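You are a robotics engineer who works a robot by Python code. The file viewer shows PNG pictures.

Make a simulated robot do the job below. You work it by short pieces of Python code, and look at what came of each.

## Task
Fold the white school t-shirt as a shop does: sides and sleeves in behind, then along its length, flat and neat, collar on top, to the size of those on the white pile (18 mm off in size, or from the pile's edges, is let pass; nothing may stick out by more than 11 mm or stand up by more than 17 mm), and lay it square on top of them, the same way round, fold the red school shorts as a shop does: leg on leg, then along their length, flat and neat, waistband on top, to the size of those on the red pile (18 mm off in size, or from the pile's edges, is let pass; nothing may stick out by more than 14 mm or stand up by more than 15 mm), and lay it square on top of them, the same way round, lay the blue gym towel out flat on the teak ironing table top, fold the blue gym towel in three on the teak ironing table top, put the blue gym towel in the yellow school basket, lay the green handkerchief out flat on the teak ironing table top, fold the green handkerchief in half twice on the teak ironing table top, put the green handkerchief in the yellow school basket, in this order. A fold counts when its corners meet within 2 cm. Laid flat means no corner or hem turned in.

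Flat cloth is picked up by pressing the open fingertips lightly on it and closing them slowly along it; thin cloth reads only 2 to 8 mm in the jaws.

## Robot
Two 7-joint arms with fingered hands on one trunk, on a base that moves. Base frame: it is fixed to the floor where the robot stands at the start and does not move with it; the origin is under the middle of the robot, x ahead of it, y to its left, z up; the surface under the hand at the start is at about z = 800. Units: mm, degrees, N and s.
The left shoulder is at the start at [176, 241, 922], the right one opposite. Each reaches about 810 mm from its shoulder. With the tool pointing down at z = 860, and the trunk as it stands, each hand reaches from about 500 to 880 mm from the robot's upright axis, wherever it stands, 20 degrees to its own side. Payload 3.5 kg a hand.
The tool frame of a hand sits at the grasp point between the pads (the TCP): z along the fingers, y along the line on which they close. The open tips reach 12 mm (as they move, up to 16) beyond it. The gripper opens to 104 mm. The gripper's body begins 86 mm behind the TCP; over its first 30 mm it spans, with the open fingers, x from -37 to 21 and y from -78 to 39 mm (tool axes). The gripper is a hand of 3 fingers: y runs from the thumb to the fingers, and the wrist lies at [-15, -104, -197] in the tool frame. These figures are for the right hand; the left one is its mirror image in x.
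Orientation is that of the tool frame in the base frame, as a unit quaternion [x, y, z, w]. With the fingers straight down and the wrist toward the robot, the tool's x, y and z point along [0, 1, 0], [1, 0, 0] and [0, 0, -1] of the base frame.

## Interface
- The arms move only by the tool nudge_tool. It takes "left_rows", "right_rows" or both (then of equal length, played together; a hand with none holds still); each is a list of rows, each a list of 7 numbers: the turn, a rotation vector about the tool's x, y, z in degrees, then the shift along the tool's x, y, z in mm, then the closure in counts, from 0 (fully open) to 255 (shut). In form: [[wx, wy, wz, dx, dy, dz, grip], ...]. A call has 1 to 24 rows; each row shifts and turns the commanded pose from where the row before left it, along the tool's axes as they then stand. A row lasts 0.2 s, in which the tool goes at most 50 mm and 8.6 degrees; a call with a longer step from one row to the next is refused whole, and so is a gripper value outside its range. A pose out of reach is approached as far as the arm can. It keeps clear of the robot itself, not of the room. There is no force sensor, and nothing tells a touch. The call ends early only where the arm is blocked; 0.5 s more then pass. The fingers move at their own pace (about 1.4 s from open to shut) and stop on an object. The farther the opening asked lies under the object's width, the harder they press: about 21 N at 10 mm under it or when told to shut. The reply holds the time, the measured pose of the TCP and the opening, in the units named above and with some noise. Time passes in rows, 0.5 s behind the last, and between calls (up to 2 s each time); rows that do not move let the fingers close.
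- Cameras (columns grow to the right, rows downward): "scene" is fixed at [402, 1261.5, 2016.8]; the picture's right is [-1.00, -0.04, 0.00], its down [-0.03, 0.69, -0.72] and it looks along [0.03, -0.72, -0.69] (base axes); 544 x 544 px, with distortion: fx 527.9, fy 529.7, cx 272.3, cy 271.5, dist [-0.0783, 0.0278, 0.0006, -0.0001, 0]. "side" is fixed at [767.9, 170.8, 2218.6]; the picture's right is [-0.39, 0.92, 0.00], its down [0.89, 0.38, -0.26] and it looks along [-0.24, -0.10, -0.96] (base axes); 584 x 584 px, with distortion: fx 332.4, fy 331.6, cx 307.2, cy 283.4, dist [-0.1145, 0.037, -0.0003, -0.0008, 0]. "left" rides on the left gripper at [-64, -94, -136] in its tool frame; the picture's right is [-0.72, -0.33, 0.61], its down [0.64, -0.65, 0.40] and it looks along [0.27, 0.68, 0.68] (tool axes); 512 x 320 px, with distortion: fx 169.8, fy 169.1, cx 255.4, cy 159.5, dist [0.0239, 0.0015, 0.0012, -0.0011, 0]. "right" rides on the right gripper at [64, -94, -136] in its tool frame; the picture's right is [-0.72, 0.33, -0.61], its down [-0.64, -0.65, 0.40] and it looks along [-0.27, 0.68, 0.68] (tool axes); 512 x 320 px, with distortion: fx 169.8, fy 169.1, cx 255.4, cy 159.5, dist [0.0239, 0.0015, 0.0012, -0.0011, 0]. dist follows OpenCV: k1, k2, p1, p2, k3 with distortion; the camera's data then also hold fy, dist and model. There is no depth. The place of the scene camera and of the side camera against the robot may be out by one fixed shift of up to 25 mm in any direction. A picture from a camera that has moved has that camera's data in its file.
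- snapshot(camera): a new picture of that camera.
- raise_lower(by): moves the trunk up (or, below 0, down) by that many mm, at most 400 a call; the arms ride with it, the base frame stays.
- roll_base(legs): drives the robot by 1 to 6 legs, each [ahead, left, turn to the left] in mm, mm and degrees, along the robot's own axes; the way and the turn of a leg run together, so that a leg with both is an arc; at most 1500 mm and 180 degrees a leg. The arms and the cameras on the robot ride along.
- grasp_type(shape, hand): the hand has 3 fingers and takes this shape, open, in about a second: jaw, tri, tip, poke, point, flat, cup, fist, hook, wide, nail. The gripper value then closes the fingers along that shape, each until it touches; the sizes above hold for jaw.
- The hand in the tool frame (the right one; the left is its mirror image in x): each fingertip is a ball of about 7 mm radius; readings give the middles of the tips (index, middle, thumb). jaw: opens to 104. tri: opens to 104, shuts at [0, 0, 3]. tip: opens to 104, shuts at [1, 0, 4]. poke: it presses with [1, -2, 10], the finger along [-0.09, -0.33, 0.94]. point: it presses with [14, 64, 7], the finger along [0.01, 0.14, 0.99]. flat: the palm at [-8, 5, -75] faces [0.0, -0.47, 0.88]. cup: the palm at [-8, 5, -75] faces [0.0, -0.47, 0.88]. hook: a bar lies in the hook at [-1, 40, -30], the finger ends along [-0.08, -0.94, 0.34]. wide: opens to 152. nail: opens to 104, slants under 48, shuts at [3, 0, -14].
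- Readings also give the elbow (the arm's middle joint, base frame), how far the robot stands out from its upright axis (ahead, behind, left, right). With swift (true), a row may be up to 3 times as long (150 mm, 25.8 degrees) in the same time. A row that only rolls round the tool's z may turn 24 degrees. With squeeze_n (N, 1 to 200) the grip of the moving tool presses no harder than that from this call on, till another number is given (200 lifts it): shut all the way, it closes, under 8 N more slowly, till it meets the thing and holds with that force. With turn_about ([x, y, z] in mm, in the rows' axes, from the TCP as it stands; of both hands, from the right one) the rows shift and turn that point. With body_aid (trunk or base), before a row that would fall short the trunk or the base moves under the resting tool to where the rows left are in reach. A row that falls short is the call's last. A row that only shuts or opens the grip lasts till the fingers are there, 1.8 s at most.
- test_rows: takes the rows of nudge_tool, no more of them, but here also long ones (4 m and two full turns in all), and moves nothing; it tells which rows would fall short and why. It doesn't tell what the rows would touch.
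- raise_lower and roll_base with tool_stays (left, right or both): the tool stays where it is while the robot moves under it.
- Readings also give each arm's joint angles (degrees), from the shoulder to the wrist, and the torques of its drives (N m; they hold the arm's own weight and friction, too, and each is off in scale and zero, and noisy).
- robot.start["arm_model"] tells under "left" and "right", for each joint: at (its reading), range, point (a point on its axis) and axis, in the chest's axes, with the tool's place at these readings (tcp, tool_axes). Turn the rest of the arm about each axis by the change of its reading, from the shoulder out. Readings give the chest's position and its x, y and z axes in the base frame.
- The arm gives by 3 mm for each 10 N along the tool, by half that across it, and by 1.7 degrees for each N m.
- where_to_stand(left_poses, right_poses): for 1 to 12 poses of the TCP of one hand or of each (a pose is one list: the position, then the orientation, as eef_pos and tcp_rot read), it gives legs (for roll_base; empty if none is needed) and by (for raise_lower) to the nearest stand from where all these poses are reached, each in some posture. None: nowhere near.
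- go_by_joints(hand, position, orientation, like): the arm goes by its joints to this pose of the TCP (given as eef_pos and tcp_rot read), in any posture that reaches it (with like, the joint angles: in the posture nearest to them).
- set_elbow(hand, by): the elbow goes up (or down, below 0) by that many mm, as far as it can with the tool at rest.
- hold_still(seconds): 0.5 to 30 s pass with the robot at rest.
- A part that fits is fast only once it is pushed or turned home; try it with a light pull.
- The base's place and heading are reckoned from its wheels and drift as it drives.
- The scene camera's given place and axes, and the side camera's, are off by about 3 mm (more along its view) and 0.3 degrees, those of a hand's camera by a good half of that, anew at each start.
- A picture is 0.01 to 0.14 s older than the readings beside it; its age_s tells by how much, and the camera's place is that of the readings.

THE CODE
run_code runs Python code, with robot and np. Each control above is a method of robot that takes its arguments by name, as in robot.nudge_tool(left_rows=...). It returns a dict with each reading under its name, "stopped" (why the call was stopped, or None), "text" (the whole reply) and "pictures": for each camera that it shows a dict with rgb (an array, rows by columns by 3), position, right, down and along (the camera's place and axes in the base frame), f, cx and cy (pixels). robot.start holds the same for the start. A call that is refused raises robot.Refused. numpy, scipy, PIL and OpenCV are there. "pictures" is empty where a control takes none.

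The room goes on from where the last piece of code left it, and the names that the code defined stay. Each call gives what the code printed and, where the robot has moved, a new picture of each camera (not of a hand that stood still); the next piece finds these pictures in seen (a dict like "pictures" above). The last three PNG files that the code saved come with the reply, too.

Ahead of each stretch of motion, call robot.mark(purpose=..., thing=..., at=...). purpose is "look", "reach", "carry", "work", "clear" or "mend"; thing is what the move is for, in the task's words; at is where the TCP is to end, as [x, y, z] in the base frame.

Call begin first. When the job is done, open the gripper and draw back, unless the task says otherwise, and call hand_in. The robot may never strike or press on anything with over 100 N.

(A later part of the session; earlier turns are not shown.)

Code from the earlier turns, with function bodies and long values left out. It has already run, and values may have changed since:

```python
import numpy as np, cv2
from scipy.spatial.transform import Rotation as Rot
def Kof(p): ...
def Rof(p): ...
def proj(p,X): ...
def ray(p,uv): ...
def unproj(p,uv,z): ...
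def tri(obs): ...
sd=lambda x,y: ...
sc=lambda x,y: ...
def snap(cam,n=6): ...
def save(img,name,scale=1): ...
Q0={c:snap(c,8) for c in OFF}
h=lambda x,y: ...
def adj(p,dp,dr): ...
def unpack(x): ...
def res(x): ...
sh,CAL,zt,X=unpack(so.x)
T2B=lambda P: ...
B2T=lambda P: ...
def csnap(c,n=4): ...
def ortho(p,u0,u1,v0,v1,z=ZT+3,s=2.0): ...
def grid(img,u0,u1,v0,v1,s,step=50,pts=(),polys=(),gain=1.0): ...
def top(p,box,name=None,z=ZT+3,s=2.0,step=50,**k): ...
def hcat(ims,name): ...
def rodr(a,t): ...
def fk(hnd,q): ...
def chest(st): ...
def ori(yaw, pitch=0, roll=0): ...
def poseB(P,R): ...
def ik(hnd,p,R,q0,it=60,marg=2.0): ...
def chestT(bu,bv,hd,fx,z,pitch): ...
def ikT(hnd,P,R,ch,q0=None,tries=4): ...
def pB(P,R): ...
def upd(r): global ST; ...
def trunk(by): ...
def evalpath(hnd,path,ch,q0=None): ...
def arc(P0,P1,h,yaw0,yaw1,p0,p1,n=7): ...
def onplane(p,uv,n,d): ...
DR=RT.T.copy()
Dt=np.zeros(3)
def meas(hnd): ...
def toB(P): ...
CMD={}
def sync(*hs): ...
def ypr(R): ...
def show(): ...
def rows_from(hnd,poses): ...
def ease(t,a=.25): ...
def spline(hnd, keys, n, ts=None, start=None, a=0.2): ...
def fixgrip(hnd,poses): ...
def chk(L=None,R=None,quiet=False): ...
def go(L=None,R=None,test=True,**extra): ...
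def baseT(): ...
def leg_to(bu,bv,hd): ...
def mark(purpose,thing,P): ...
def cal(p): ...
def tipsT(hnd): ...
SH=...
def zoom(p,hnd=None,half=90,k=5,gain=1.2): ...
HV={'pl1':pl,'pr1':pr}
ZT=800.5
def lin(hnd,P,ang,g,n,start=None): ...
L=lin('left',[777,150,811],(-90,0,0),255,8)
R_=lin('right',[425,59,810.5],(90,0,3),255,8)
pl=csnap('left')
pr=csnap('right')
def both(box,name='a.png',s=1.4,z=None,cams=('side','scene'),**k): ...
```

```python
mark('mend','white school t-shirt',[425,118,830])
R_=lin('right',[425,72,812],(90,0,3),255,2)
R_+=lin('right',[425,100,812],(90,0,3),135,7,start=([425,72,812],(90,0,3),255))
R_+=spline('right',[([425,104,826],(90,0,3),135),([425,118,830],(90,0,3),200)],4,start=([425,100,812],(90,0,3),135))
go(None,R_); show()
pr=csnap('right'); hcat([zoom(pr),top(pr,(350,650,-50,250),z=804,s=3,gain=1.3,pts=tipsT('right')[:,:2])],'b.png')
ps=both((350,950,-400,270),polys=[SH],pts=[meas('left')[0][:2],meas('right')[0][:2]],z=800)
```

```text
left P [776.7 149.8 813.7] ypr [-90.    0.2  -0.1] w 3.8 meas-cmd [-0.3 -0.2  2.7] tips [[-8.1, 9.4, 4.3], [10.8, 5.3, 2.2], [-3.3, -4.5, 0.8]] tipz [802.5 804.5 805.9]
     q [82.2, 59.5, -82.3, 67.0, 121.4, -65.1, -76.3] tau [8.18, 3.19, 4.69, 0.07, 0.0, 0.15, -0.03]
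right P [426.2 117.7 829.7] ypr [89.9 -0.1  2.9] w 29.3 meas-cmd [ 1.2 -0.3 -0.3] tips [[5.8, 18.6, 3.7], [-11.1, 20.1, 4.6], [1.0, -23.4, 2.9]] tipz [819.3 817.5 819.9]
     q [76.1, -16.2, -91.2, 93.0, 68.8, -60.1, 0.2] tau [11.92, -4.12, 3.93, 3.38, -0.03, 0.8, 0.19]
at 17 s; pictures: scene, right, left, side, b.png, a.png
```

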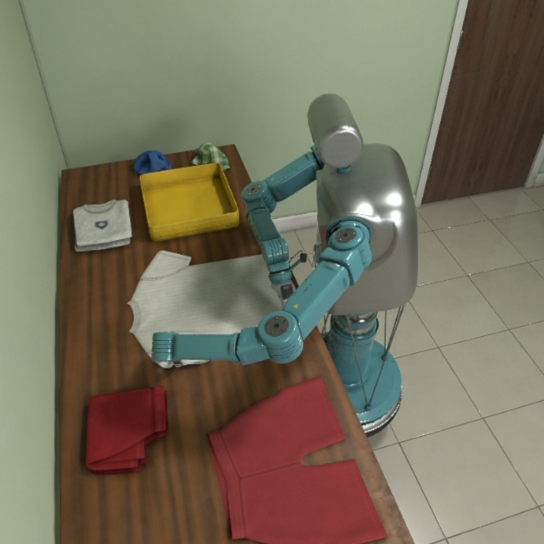

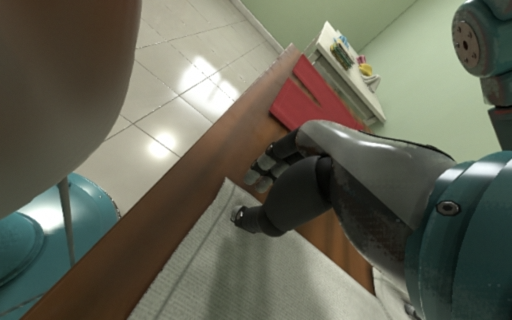

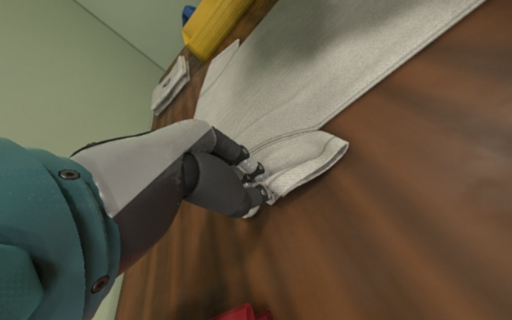

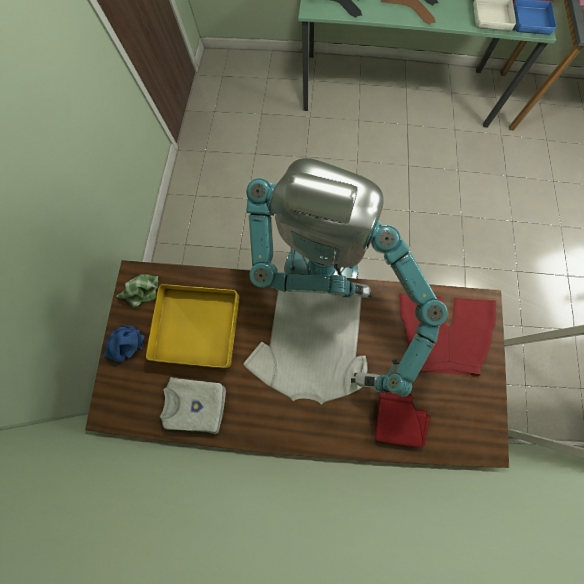

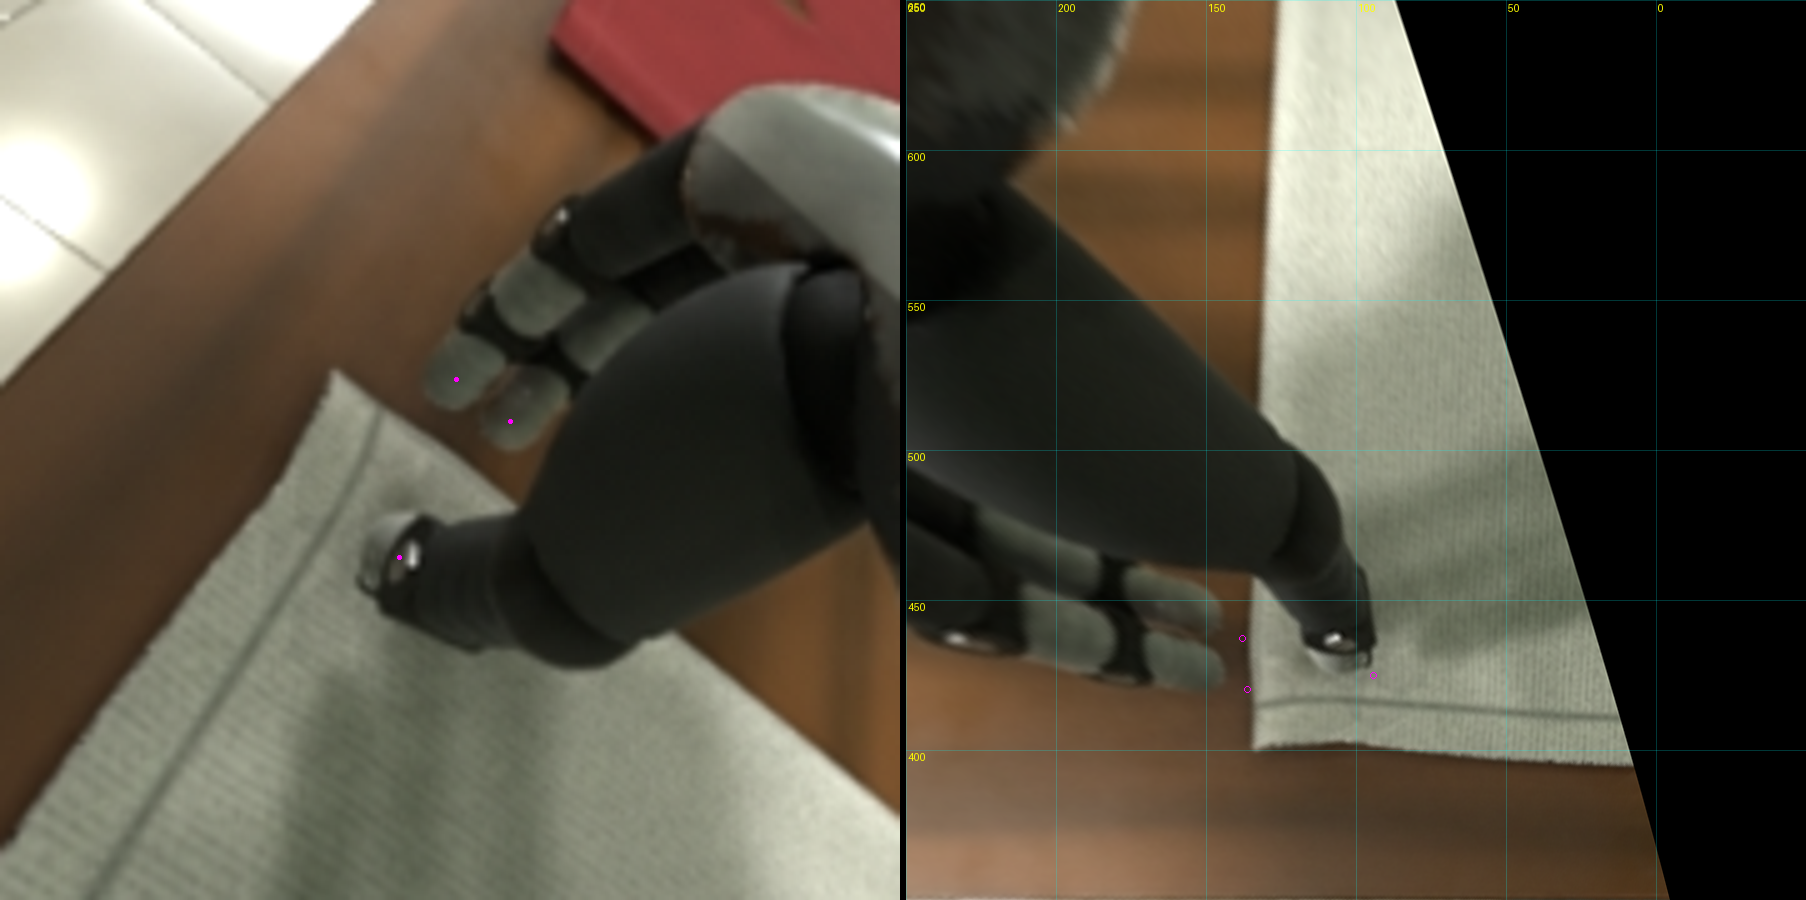

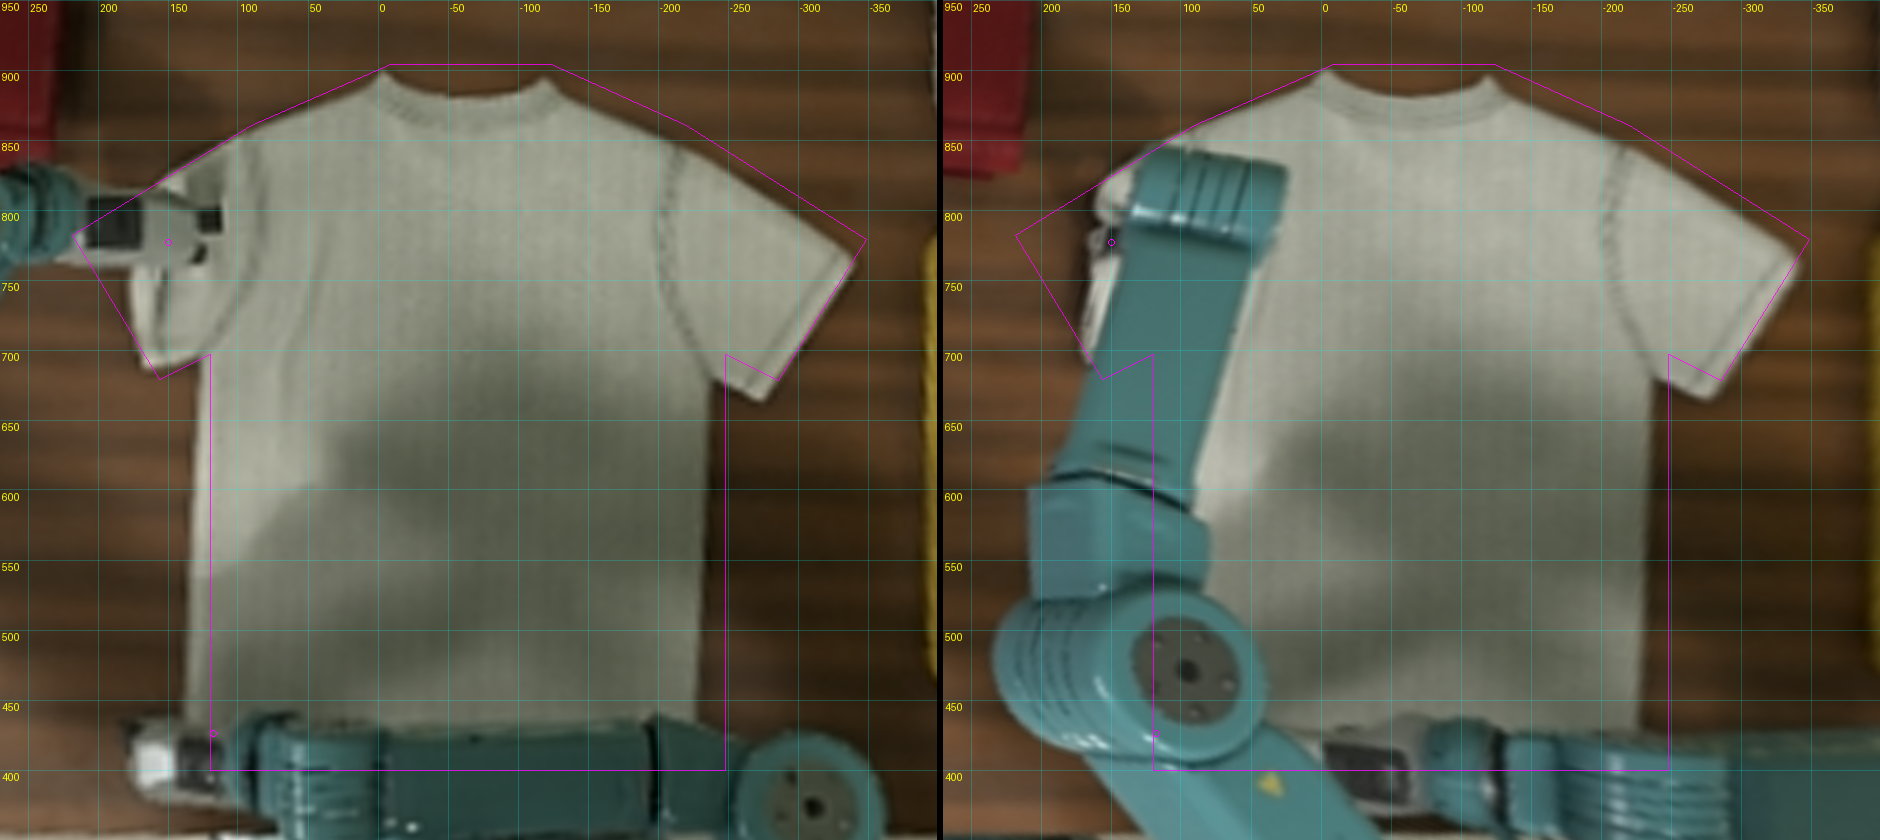

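```python
R_=spline('right',[([424,112,810.5],(90,0,3),200)],3)
go(None,R_); show(); pr0=csnap('right')
mark('work','white school t-shirt',[424,102,811])
R_=lin('right',[424,102,810.5],(90,0,3),255,4)
R_=[(P,R,g) for (P,R,_),g in zip(R_+[R_[-1]]*2,[200,214,228,242,255,255])]
go(None,R_); show()
pr=csnap('right'); hcat([zoom(pr0),zoom(pr)],'b.png')
ps=both((350,950,-400,270),polys=[SH],pts=[meas('left')[0][:2],meas('right')[0][:2]],z=800)
```

```text
left P [776.7 149.8 813.7] ypr [-90.    0.2  -0.1] w 3.7 meas-cmd [-0.3 -0.2  2.7] tips [[-8.1, 9.4, 4.3], [10.8, 5.3, 2.2], [-3.3, -4.5, 0.8]] tipz [802.5 804.5 805.9]
     q [82.1, 59.5, -82.3, 66.9, 121.4, -65.1, -76.4] tau [7.83, 3.01, 4.98, -0.38, 0.05, 0.09, -0.07]
right P [425.1 113.8 813.2] ypr [89.9  0.2  2.9] w 23.3 meas-cmd [1.1 1.8 2.7] tips [[5.9, 18.3, 4.1], [-10.9, 18.4, 2.7], [-0.1, -19.1, 2.5]] tipz [802.5 803.  803.6]
     q [73.3, -14.8, -92.1, 93.0, 66.8, -59.3, -1.3] tau [11.35, -3.4, 2.21, 2.24, -0.04, -0.1, 0.06]
left P [776.7 149.8 813.6] ypr [-90.    0.2  -0.1] w 3.8 meas-cmd [-0.3 -0.2  2.6] tips [[-8.1, 9.4, 4.3], [10.8, 5.3, 2.2], [-3.3, -4.5, 0.8]] tipz [802.4 804.4 805.8]
     q [82.2, 59.5, -82.3, 67.0, 121.4, -65.1, -76.4] tau [8.45, 3.18, 4.79, -0.03, -0.06, 0.12, 0.01]
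right P [425.4 103.6 811.2] ypr [89.9  0.1  2.9] w 7.5 meas-cmd [1.4 1.6 0.7] tips [[5.8, 8.2, 3.0], [-11.0, 6.8, 2.6], [-0.2, -2.3, 0.1]] tipz [801.5 801.1 804.1]
     q [73.3, -13.0, -92.0, 94.7, 66.8, -59.5, -1.4] tau [12.07, -4.0, 2.62, 2.13, -0.01, 0.01, 0.05]
at 20 s; pictures: scene, right, side, b.png, a.png
```

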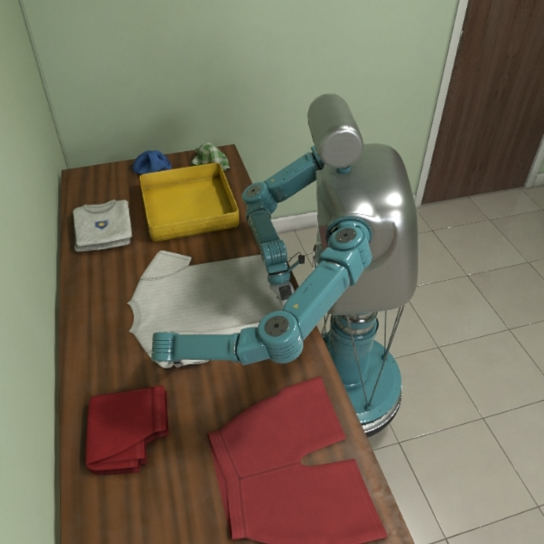

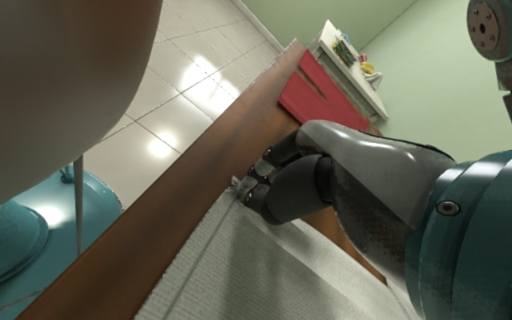

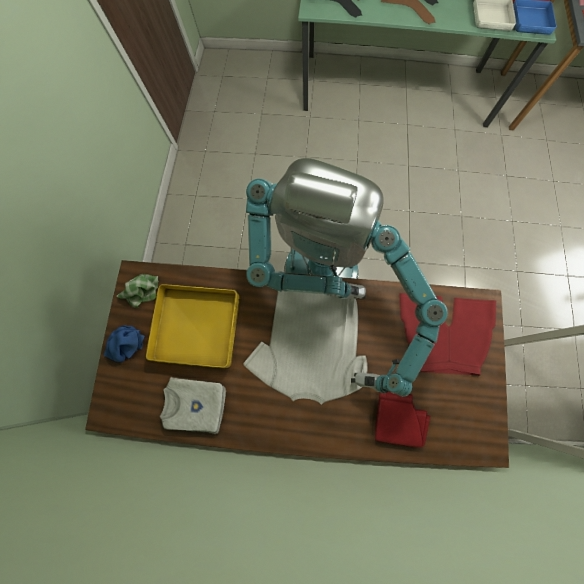

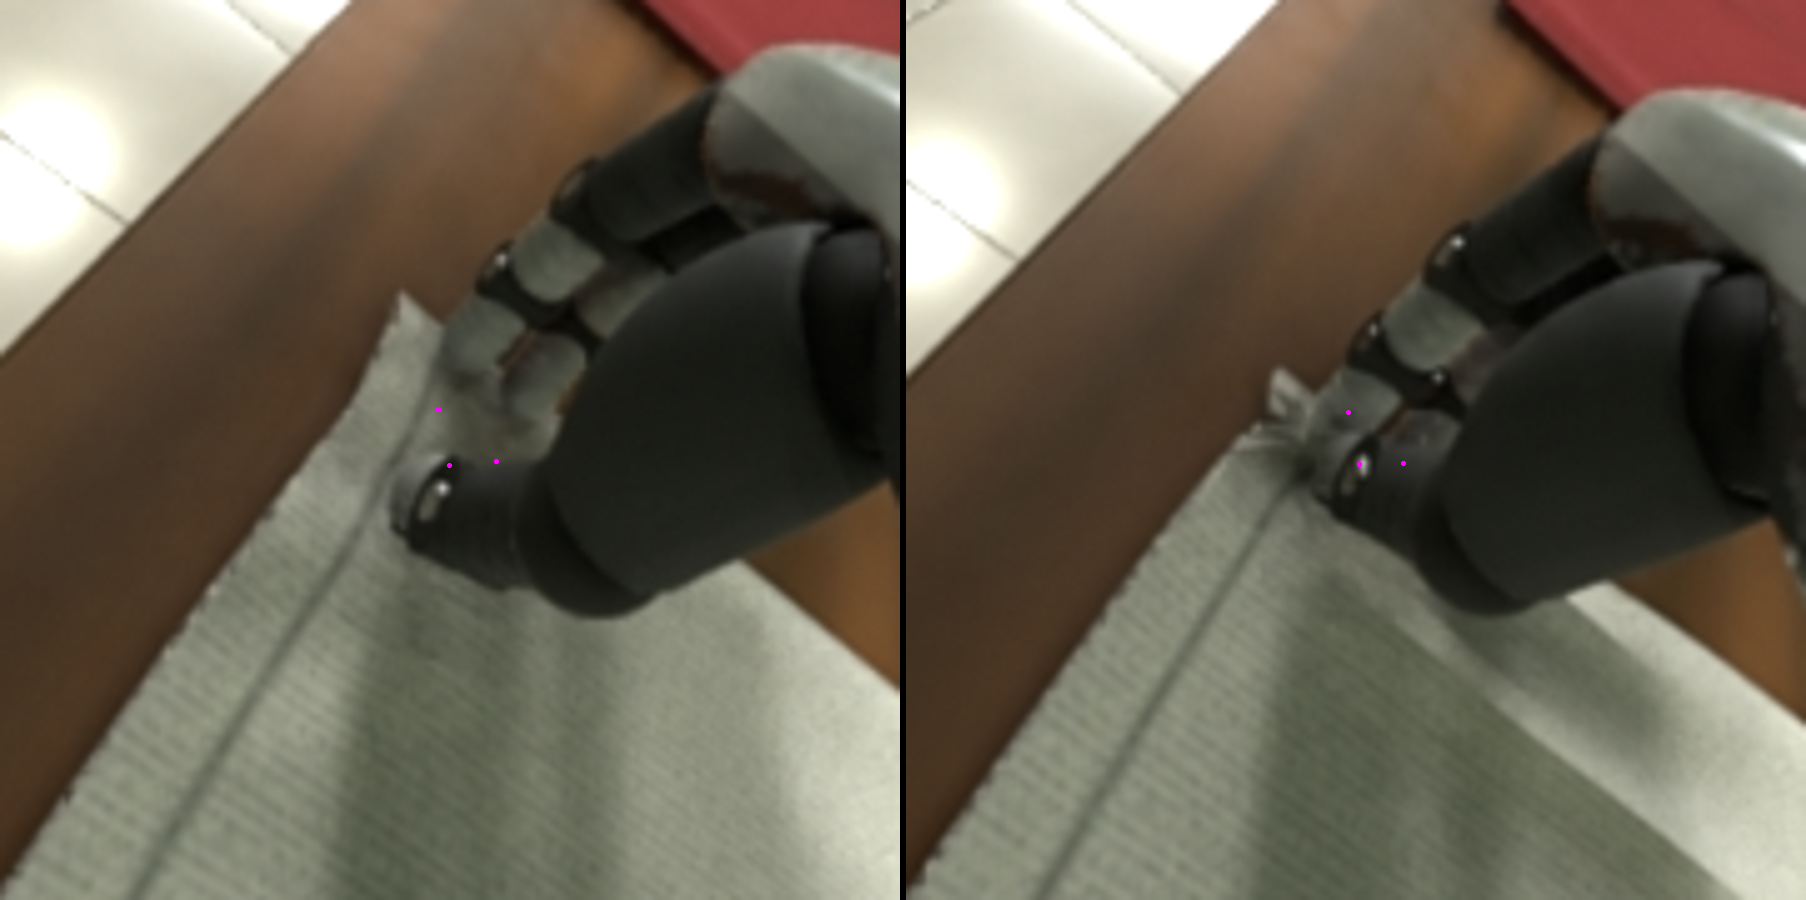

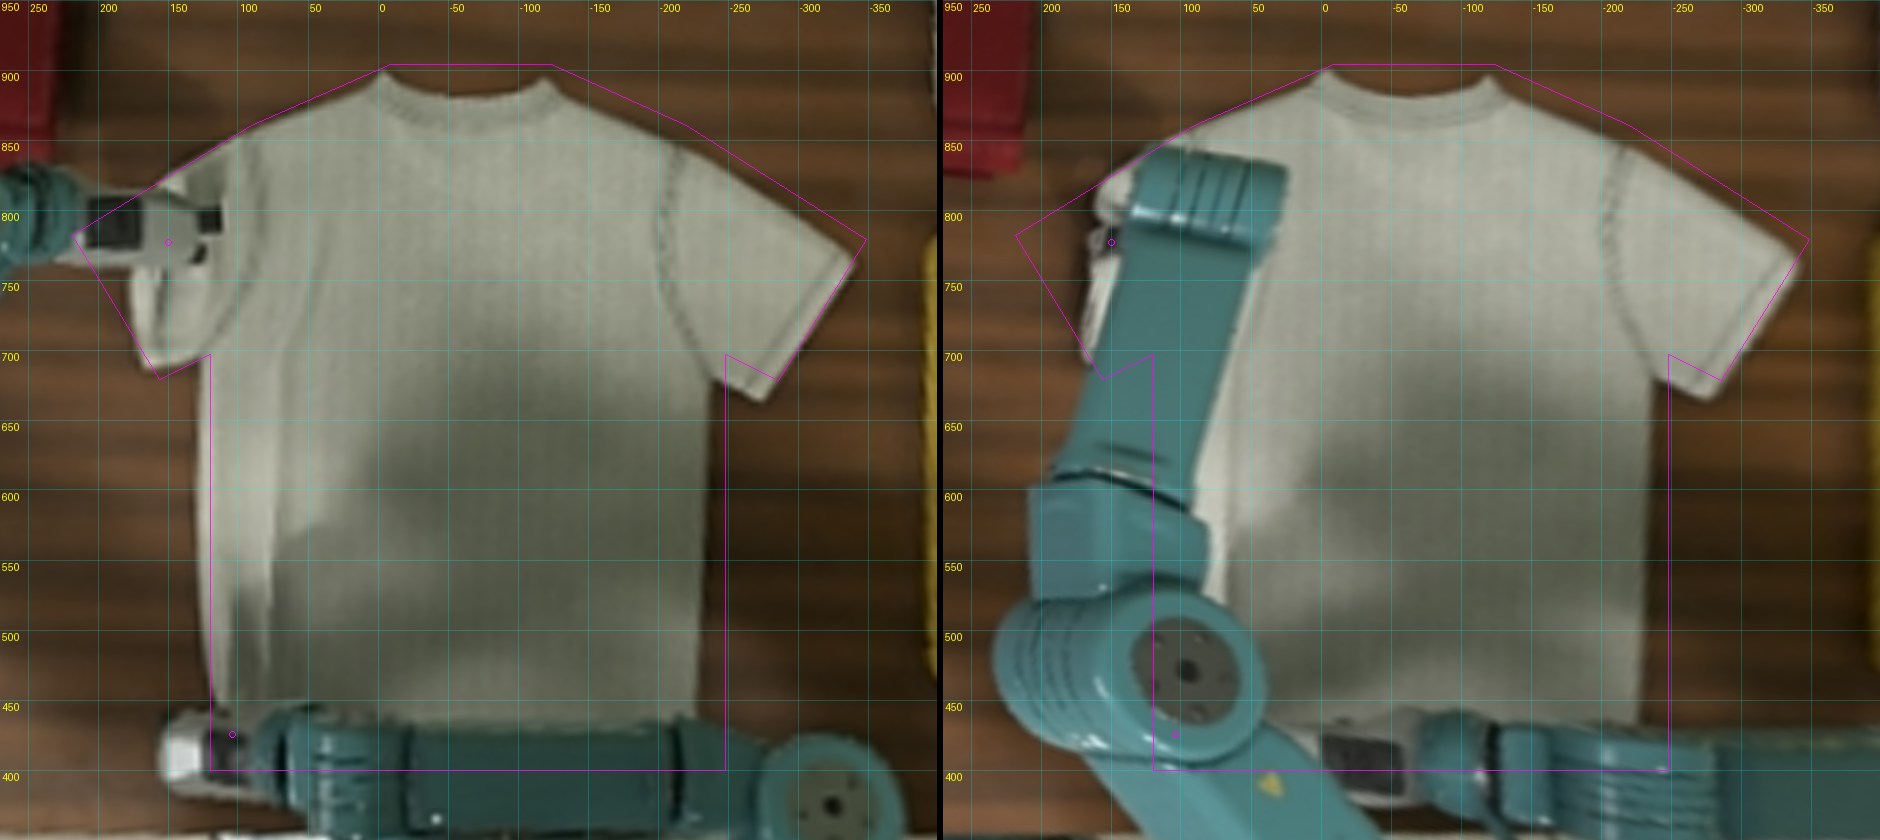

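```python
MNT={'left':(2.0,2.2),'right':(0,-.8)}
def mnt(p):
    q=dict(p); a,b=MNT[p['name']]; q['position']=p['position']+a*p['right']+b*p['down']; return q
_cal=cal
def cal(p): return _cal(p) if p['name'] in('side','scene') else _cal(mnt(p))
CAL={c:(CAL[c][0]+np.array([0,0,3.0]),CAL[c][1]) for c in CAL}
a=top(mnt(HV['pl1']),(600,900,20,280),z=803,s=3,polys=[SH]); b=top(mnt(HV['pr1']),(320,620,-60,200),z=803,s=3,polys=[SH],gain=1.3)
hcat([a,b],'a.png')
C0={c:adj(Q0[c],*CAL[c]) for c in('side','scene')}
hcat([top(C0[c],(350,950,-400,270),z=803,s=1.4,polys=[SH]) for c in C0],'b.png')
```

```text
at 20 s; pictures: a.png, b.png
```

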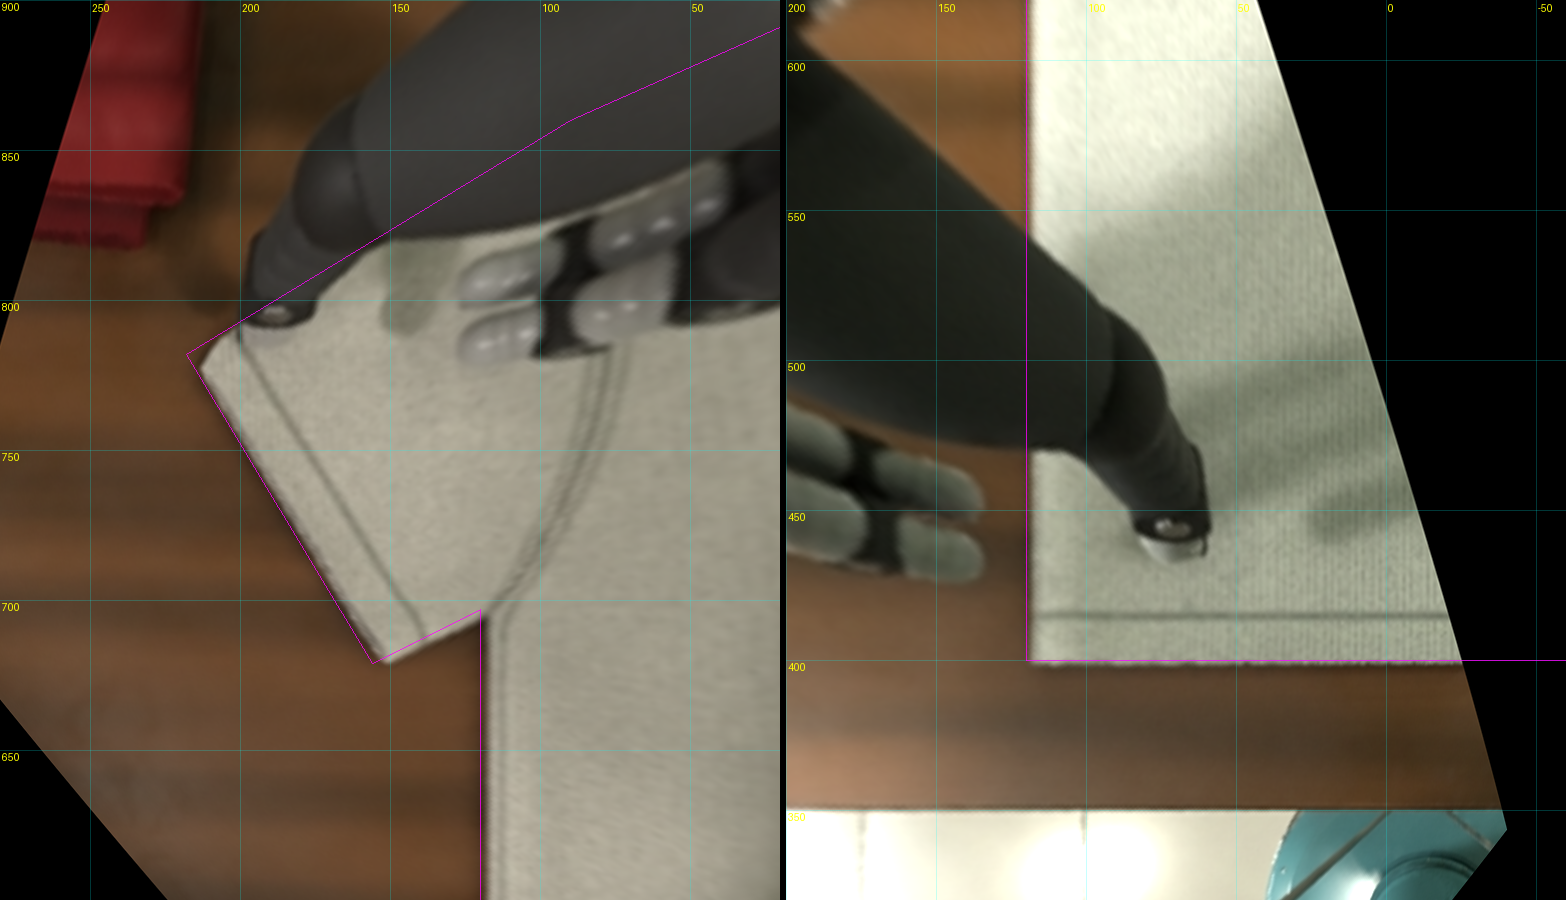

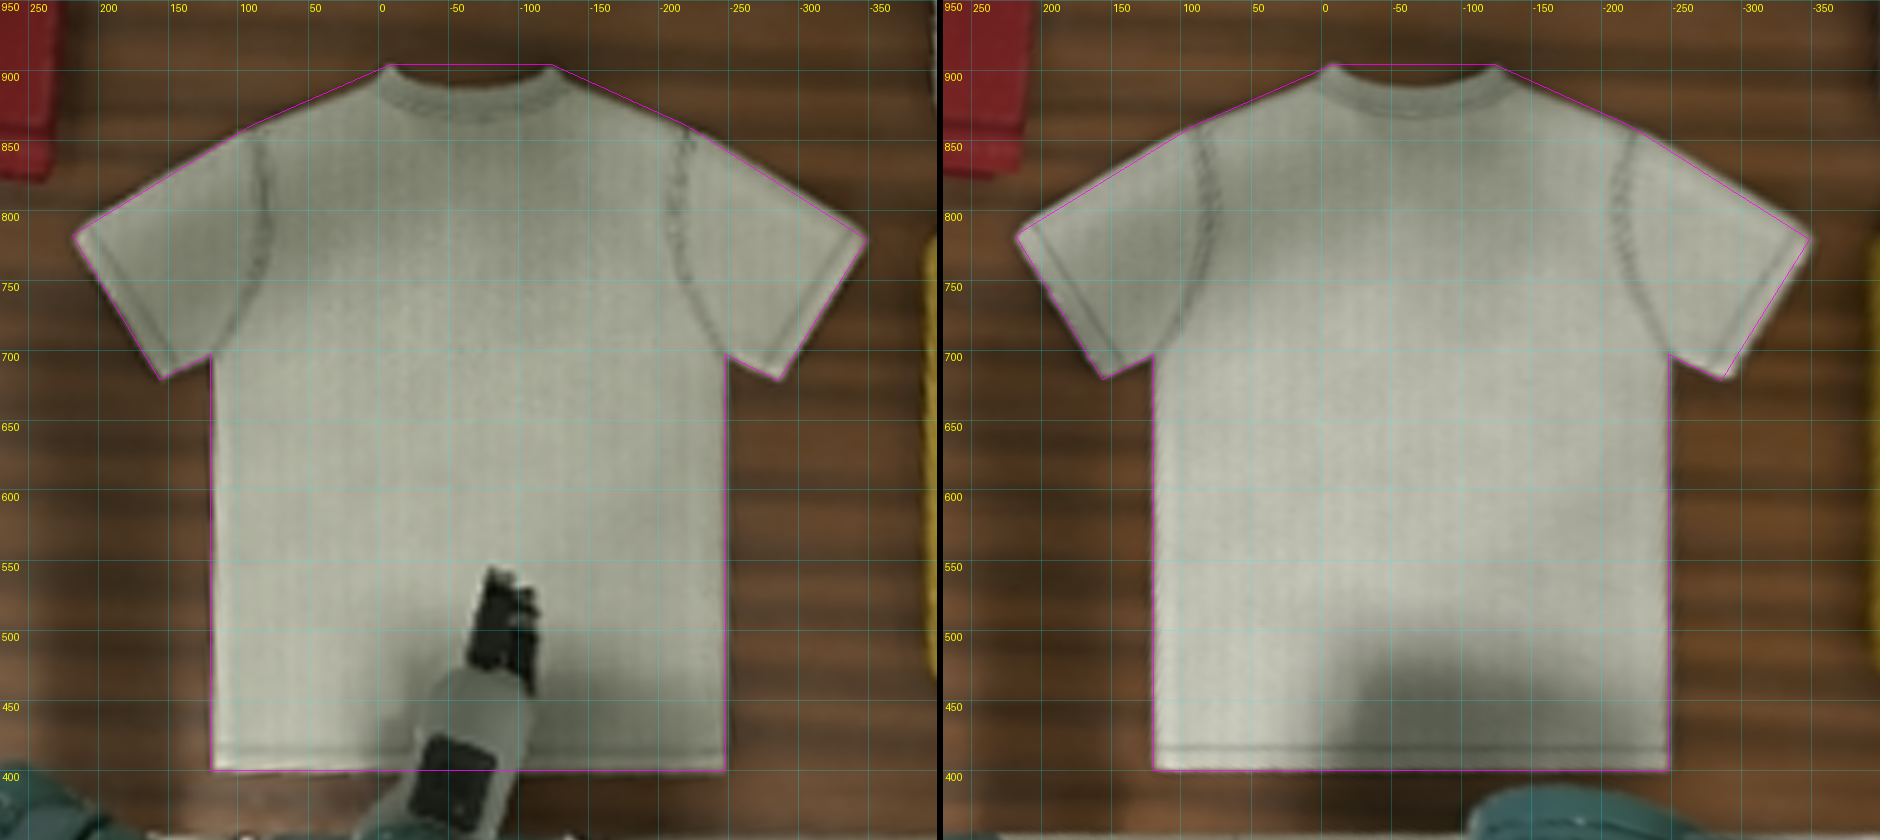

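```python
def shiftD(du,dv,dth=0,about=(0,0)):
    global DR,Dt
    Rz=Rot.from_euler('z',dth,degrees=True).as_matrix(); c=np.array([about[0],about[1],0.]); t=c-Rz@c+[du,dv,0]
    DR=Rz@DR; Dt=Rz@Dt+t
    for h_ in CMD: CMD[h_]=(Rz@CMD[h_][0]+t,Rz@CMD[h_][1])
shiftD(1,2.5)
def foldarc(hnd,P1,ang1,h,n,g=255,pw=1.0):
    P0,R0=CMD[hnd]; a0=ypr(R0); a1=np.array((list(ang1)+[0])[:3],float); P1=np.array(P1,float); out=[]
    a0[0]+=360*np.round((a1[0]-a0[0])/360)
    for t in ease(np.arange(1,n+1)/n,.15):
        s_=(1-np.cos(np.pi*t))/2
        out.append((P0+(P1-P0)*s_+[0,0,h*np.sin(np.pi*t)**pw],ori(*(a0+(a1-a0)*t)),g))
    return out
L=foldarc('left',[770,-74,822],(-92,-30,0),88,18)
R_=foldarc('right',[423,3,821],(88,30,3),40,18)
mark('work','white school t-shirt',[770,-74,822])
if chk(L,R_):
    go(L,R_); show()
    pl=csnap('left');pr=csnap('right'); hcat([zoom(pl),zoom(pr)],'b.png')
    ps=both((350,950,-400,270),pts=[meas('left')[0][:2],meas('right')[0][:2]])
```

```text
left 18 max turn 2.0 max step 23.3
right 18 max turn 2.0 max step 10.5
every row is in reach
left fingertips at the last pose, as now bent (base frame): [[748.0, 159.0, 814.0], [766.0, 167.0, 818.0], [750.0, 170.0, 823.0]]
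right fingertips at the last pose, as now bent (base frame): [[394.0, 140.0, 822.0], [411.0, 143.0, 823.0], [403.0, 131.0, 819.0]]
left P [769.4 -73.8 822.2] ypr [-92.2 -29.9   0.2] w 3.6 meas-cmd [-0.6  0.2  0.2] tips [[-8.1, 9.4, 4.3], [10.8, 5.3, 2.2], [-3.3, -4.5, 0.8]] tipz [806.8 810.7 816.7]
     q [96.1, 14.1, -98.1, 49.0, 96.7, -74.1, -39.8] tau [14.29, 0.23, 4.71, -0.54, -0.01, 0.0, 0.01]
right P [424.9   4.1 820.1] ypr [87.9 30.   2.8] w 2.7 meas-cmd [ 1.9  1.1 -0.9] tips [[3.2, 8.4, 3.0], [-11.9, 5.7, 2.0], [-0.4, -2.7, 0.6]] tipz [814.9 813.6 811.2]
     q [58.7, 23.0, -84.6, 114.9, 82.7, -33.6, -33.3] tau [12.08, -1.43, 2.96, 4.65, 0.25, 0.95, 0.15]
at 24 s; pictures: scene, right, left, side, b.png, a.png
```

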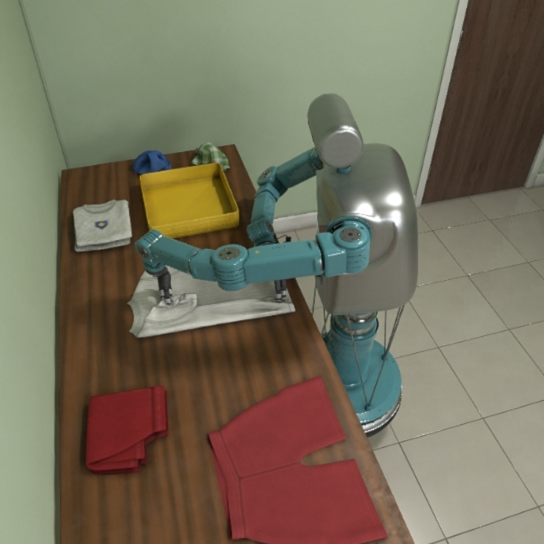

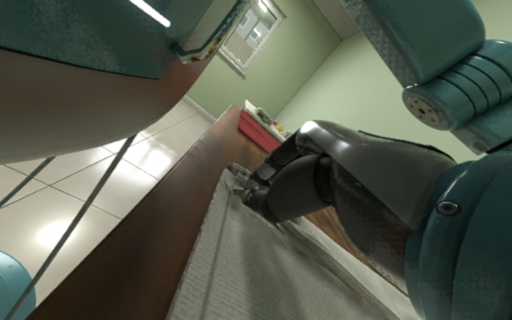

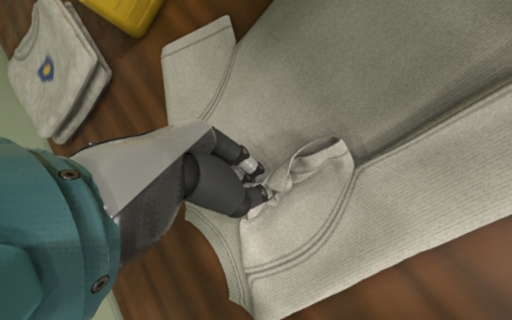

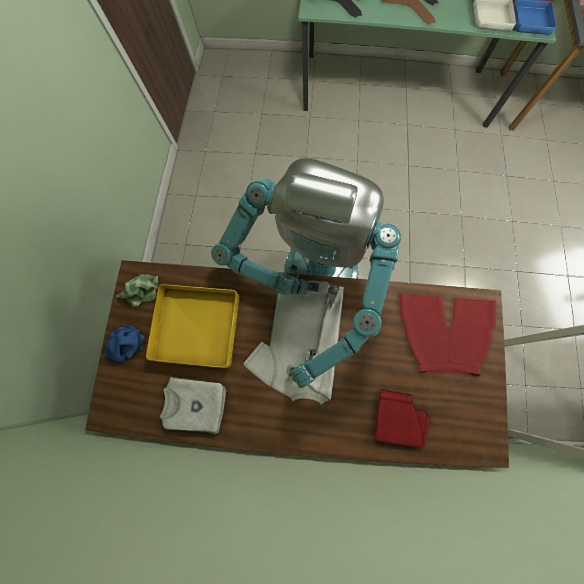

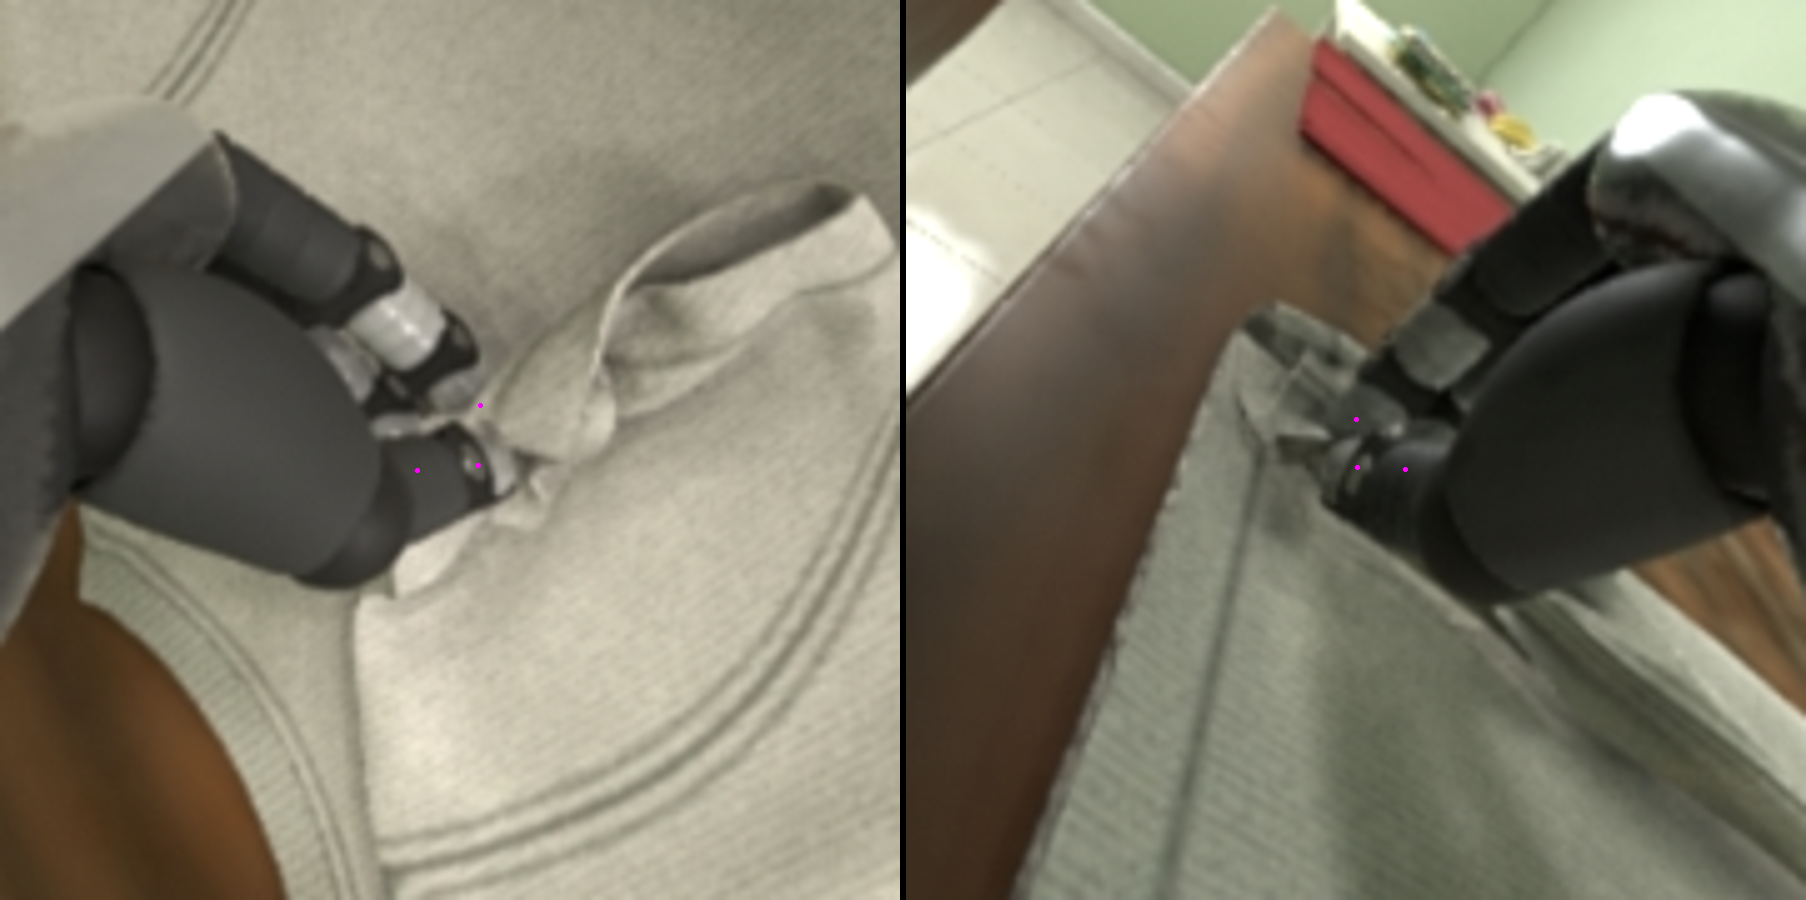

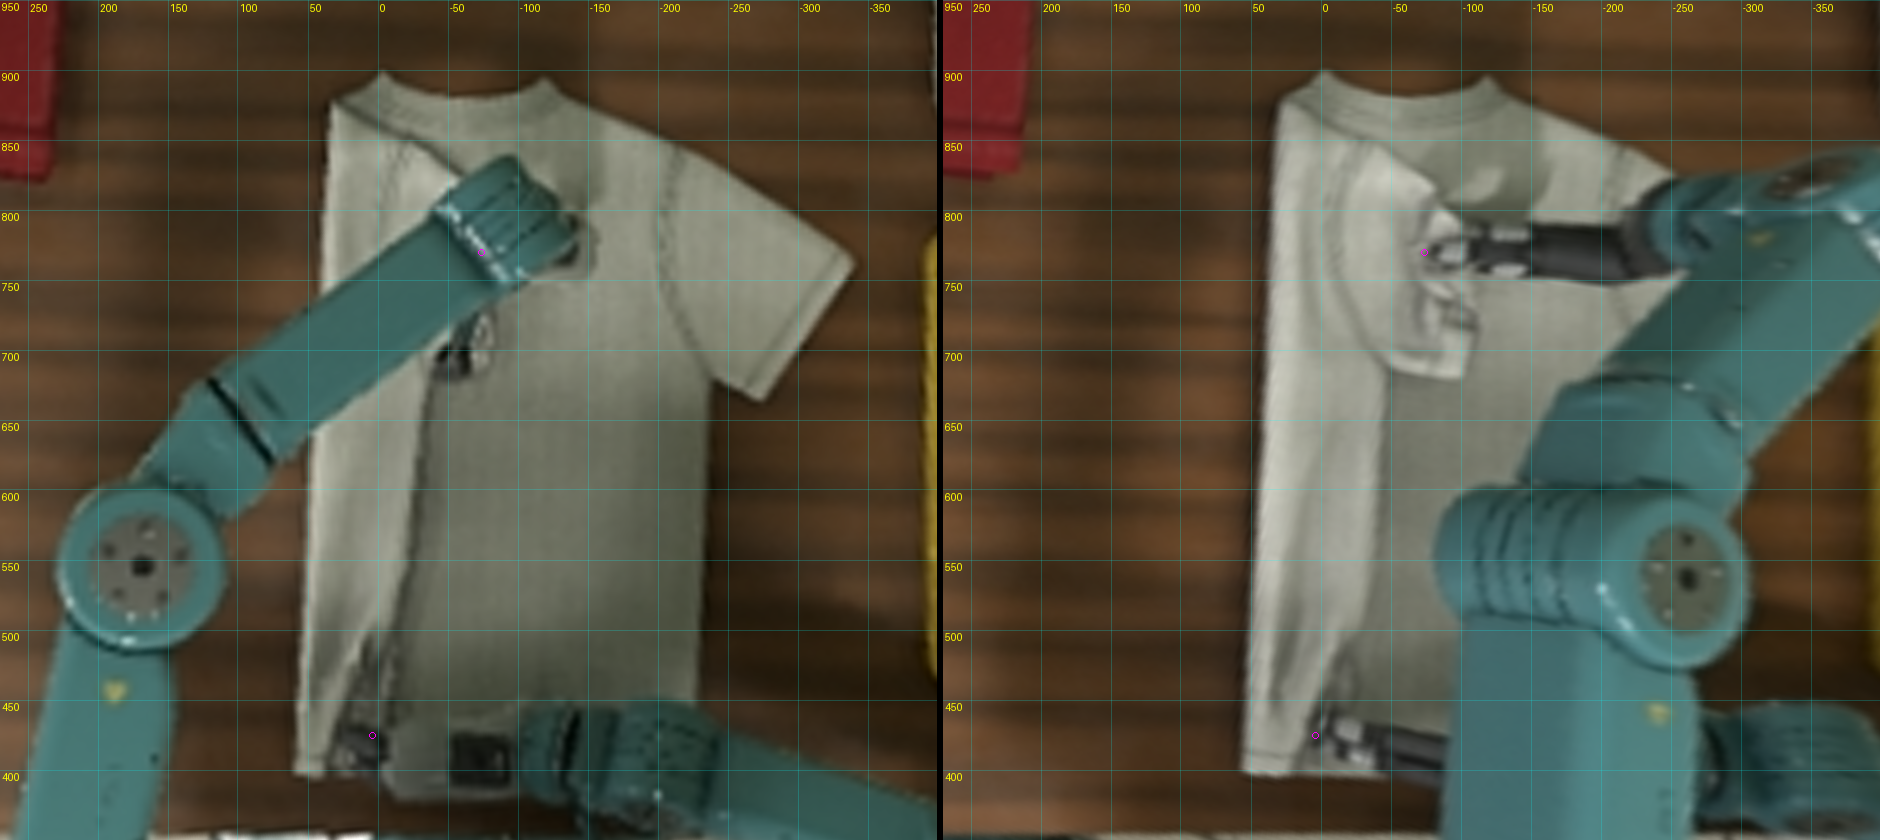

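```python
mark('clear','white school t-shirt',[770,-140,870])
L=[(CMD['left'][0],CMD['left'][1],255)]*2+spline('left',[([770,-84,827],(-92,-30,0),205),([770,-105,835],(-92,-30,0),170),([770,-150,865],(-90,-20,0),170)],9,ts=[0,.35,.65,1],a=0)
R_=lin('right',[423,-3,821],(88,30,3),255,2)
R_+=spline('right',[([423,-10,826],(88,30,3),205),([423,-28,834],(88,30,3),170),([426,-70,865],(90,20,3),170)],9,ts=[0,.35,.65,1],a=0,start=([423,-3,821],(88,30,3),255))
go(L,R_); show()
pl=csnap('left');pr=csnap('right'); hcat([zoom(pl,half=130,k=3),zoom(pr,half=130,k=3)],'b.png')
ps=both((350,950,-400,270),pts=[meas('left')[0][:2],meas('right')[0][:2]])
```

```text
left P [ 770.2 -149.2  864.3] ypr [-90.2 -20.3  -0.2] w 33.6 meas-cmd [ 0.2  0.8 -0.7] tips [[-6.3, 23.9, 4.2], [11.0, 24.1, 4.4], [0.2, -24.3, 3.4]] tipz [845.1 844.8 862.6]
     q [97.5, 5.6, -90.9, 37.5, 99.9, -73.6, -41.7] tau [14.81, 0.6, 4.34, 0.11, 0.18, 0.16, 0.04]
right P [428.5 -68.7 864. ] ypr [89.9 20.   2.7] w 33.2 meas-cmd [ 2.5  1.3 -1. ] tips [[6.3, 24.0, 3.3], [-11.1, 24.3, 3.6], [0.1, -24.9, 2.8]] tipz [862.4 861.4 845.9]
     q [70.9, 31.3, -81.6, 123.4, 89.7, -45.1, -27.8] tau [14.04, -0.65, 3.32, 3.5, 0.26, 0.73, 0.1]
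at 27 s; pictures: scene, right, left, side, b.png, a.png
```

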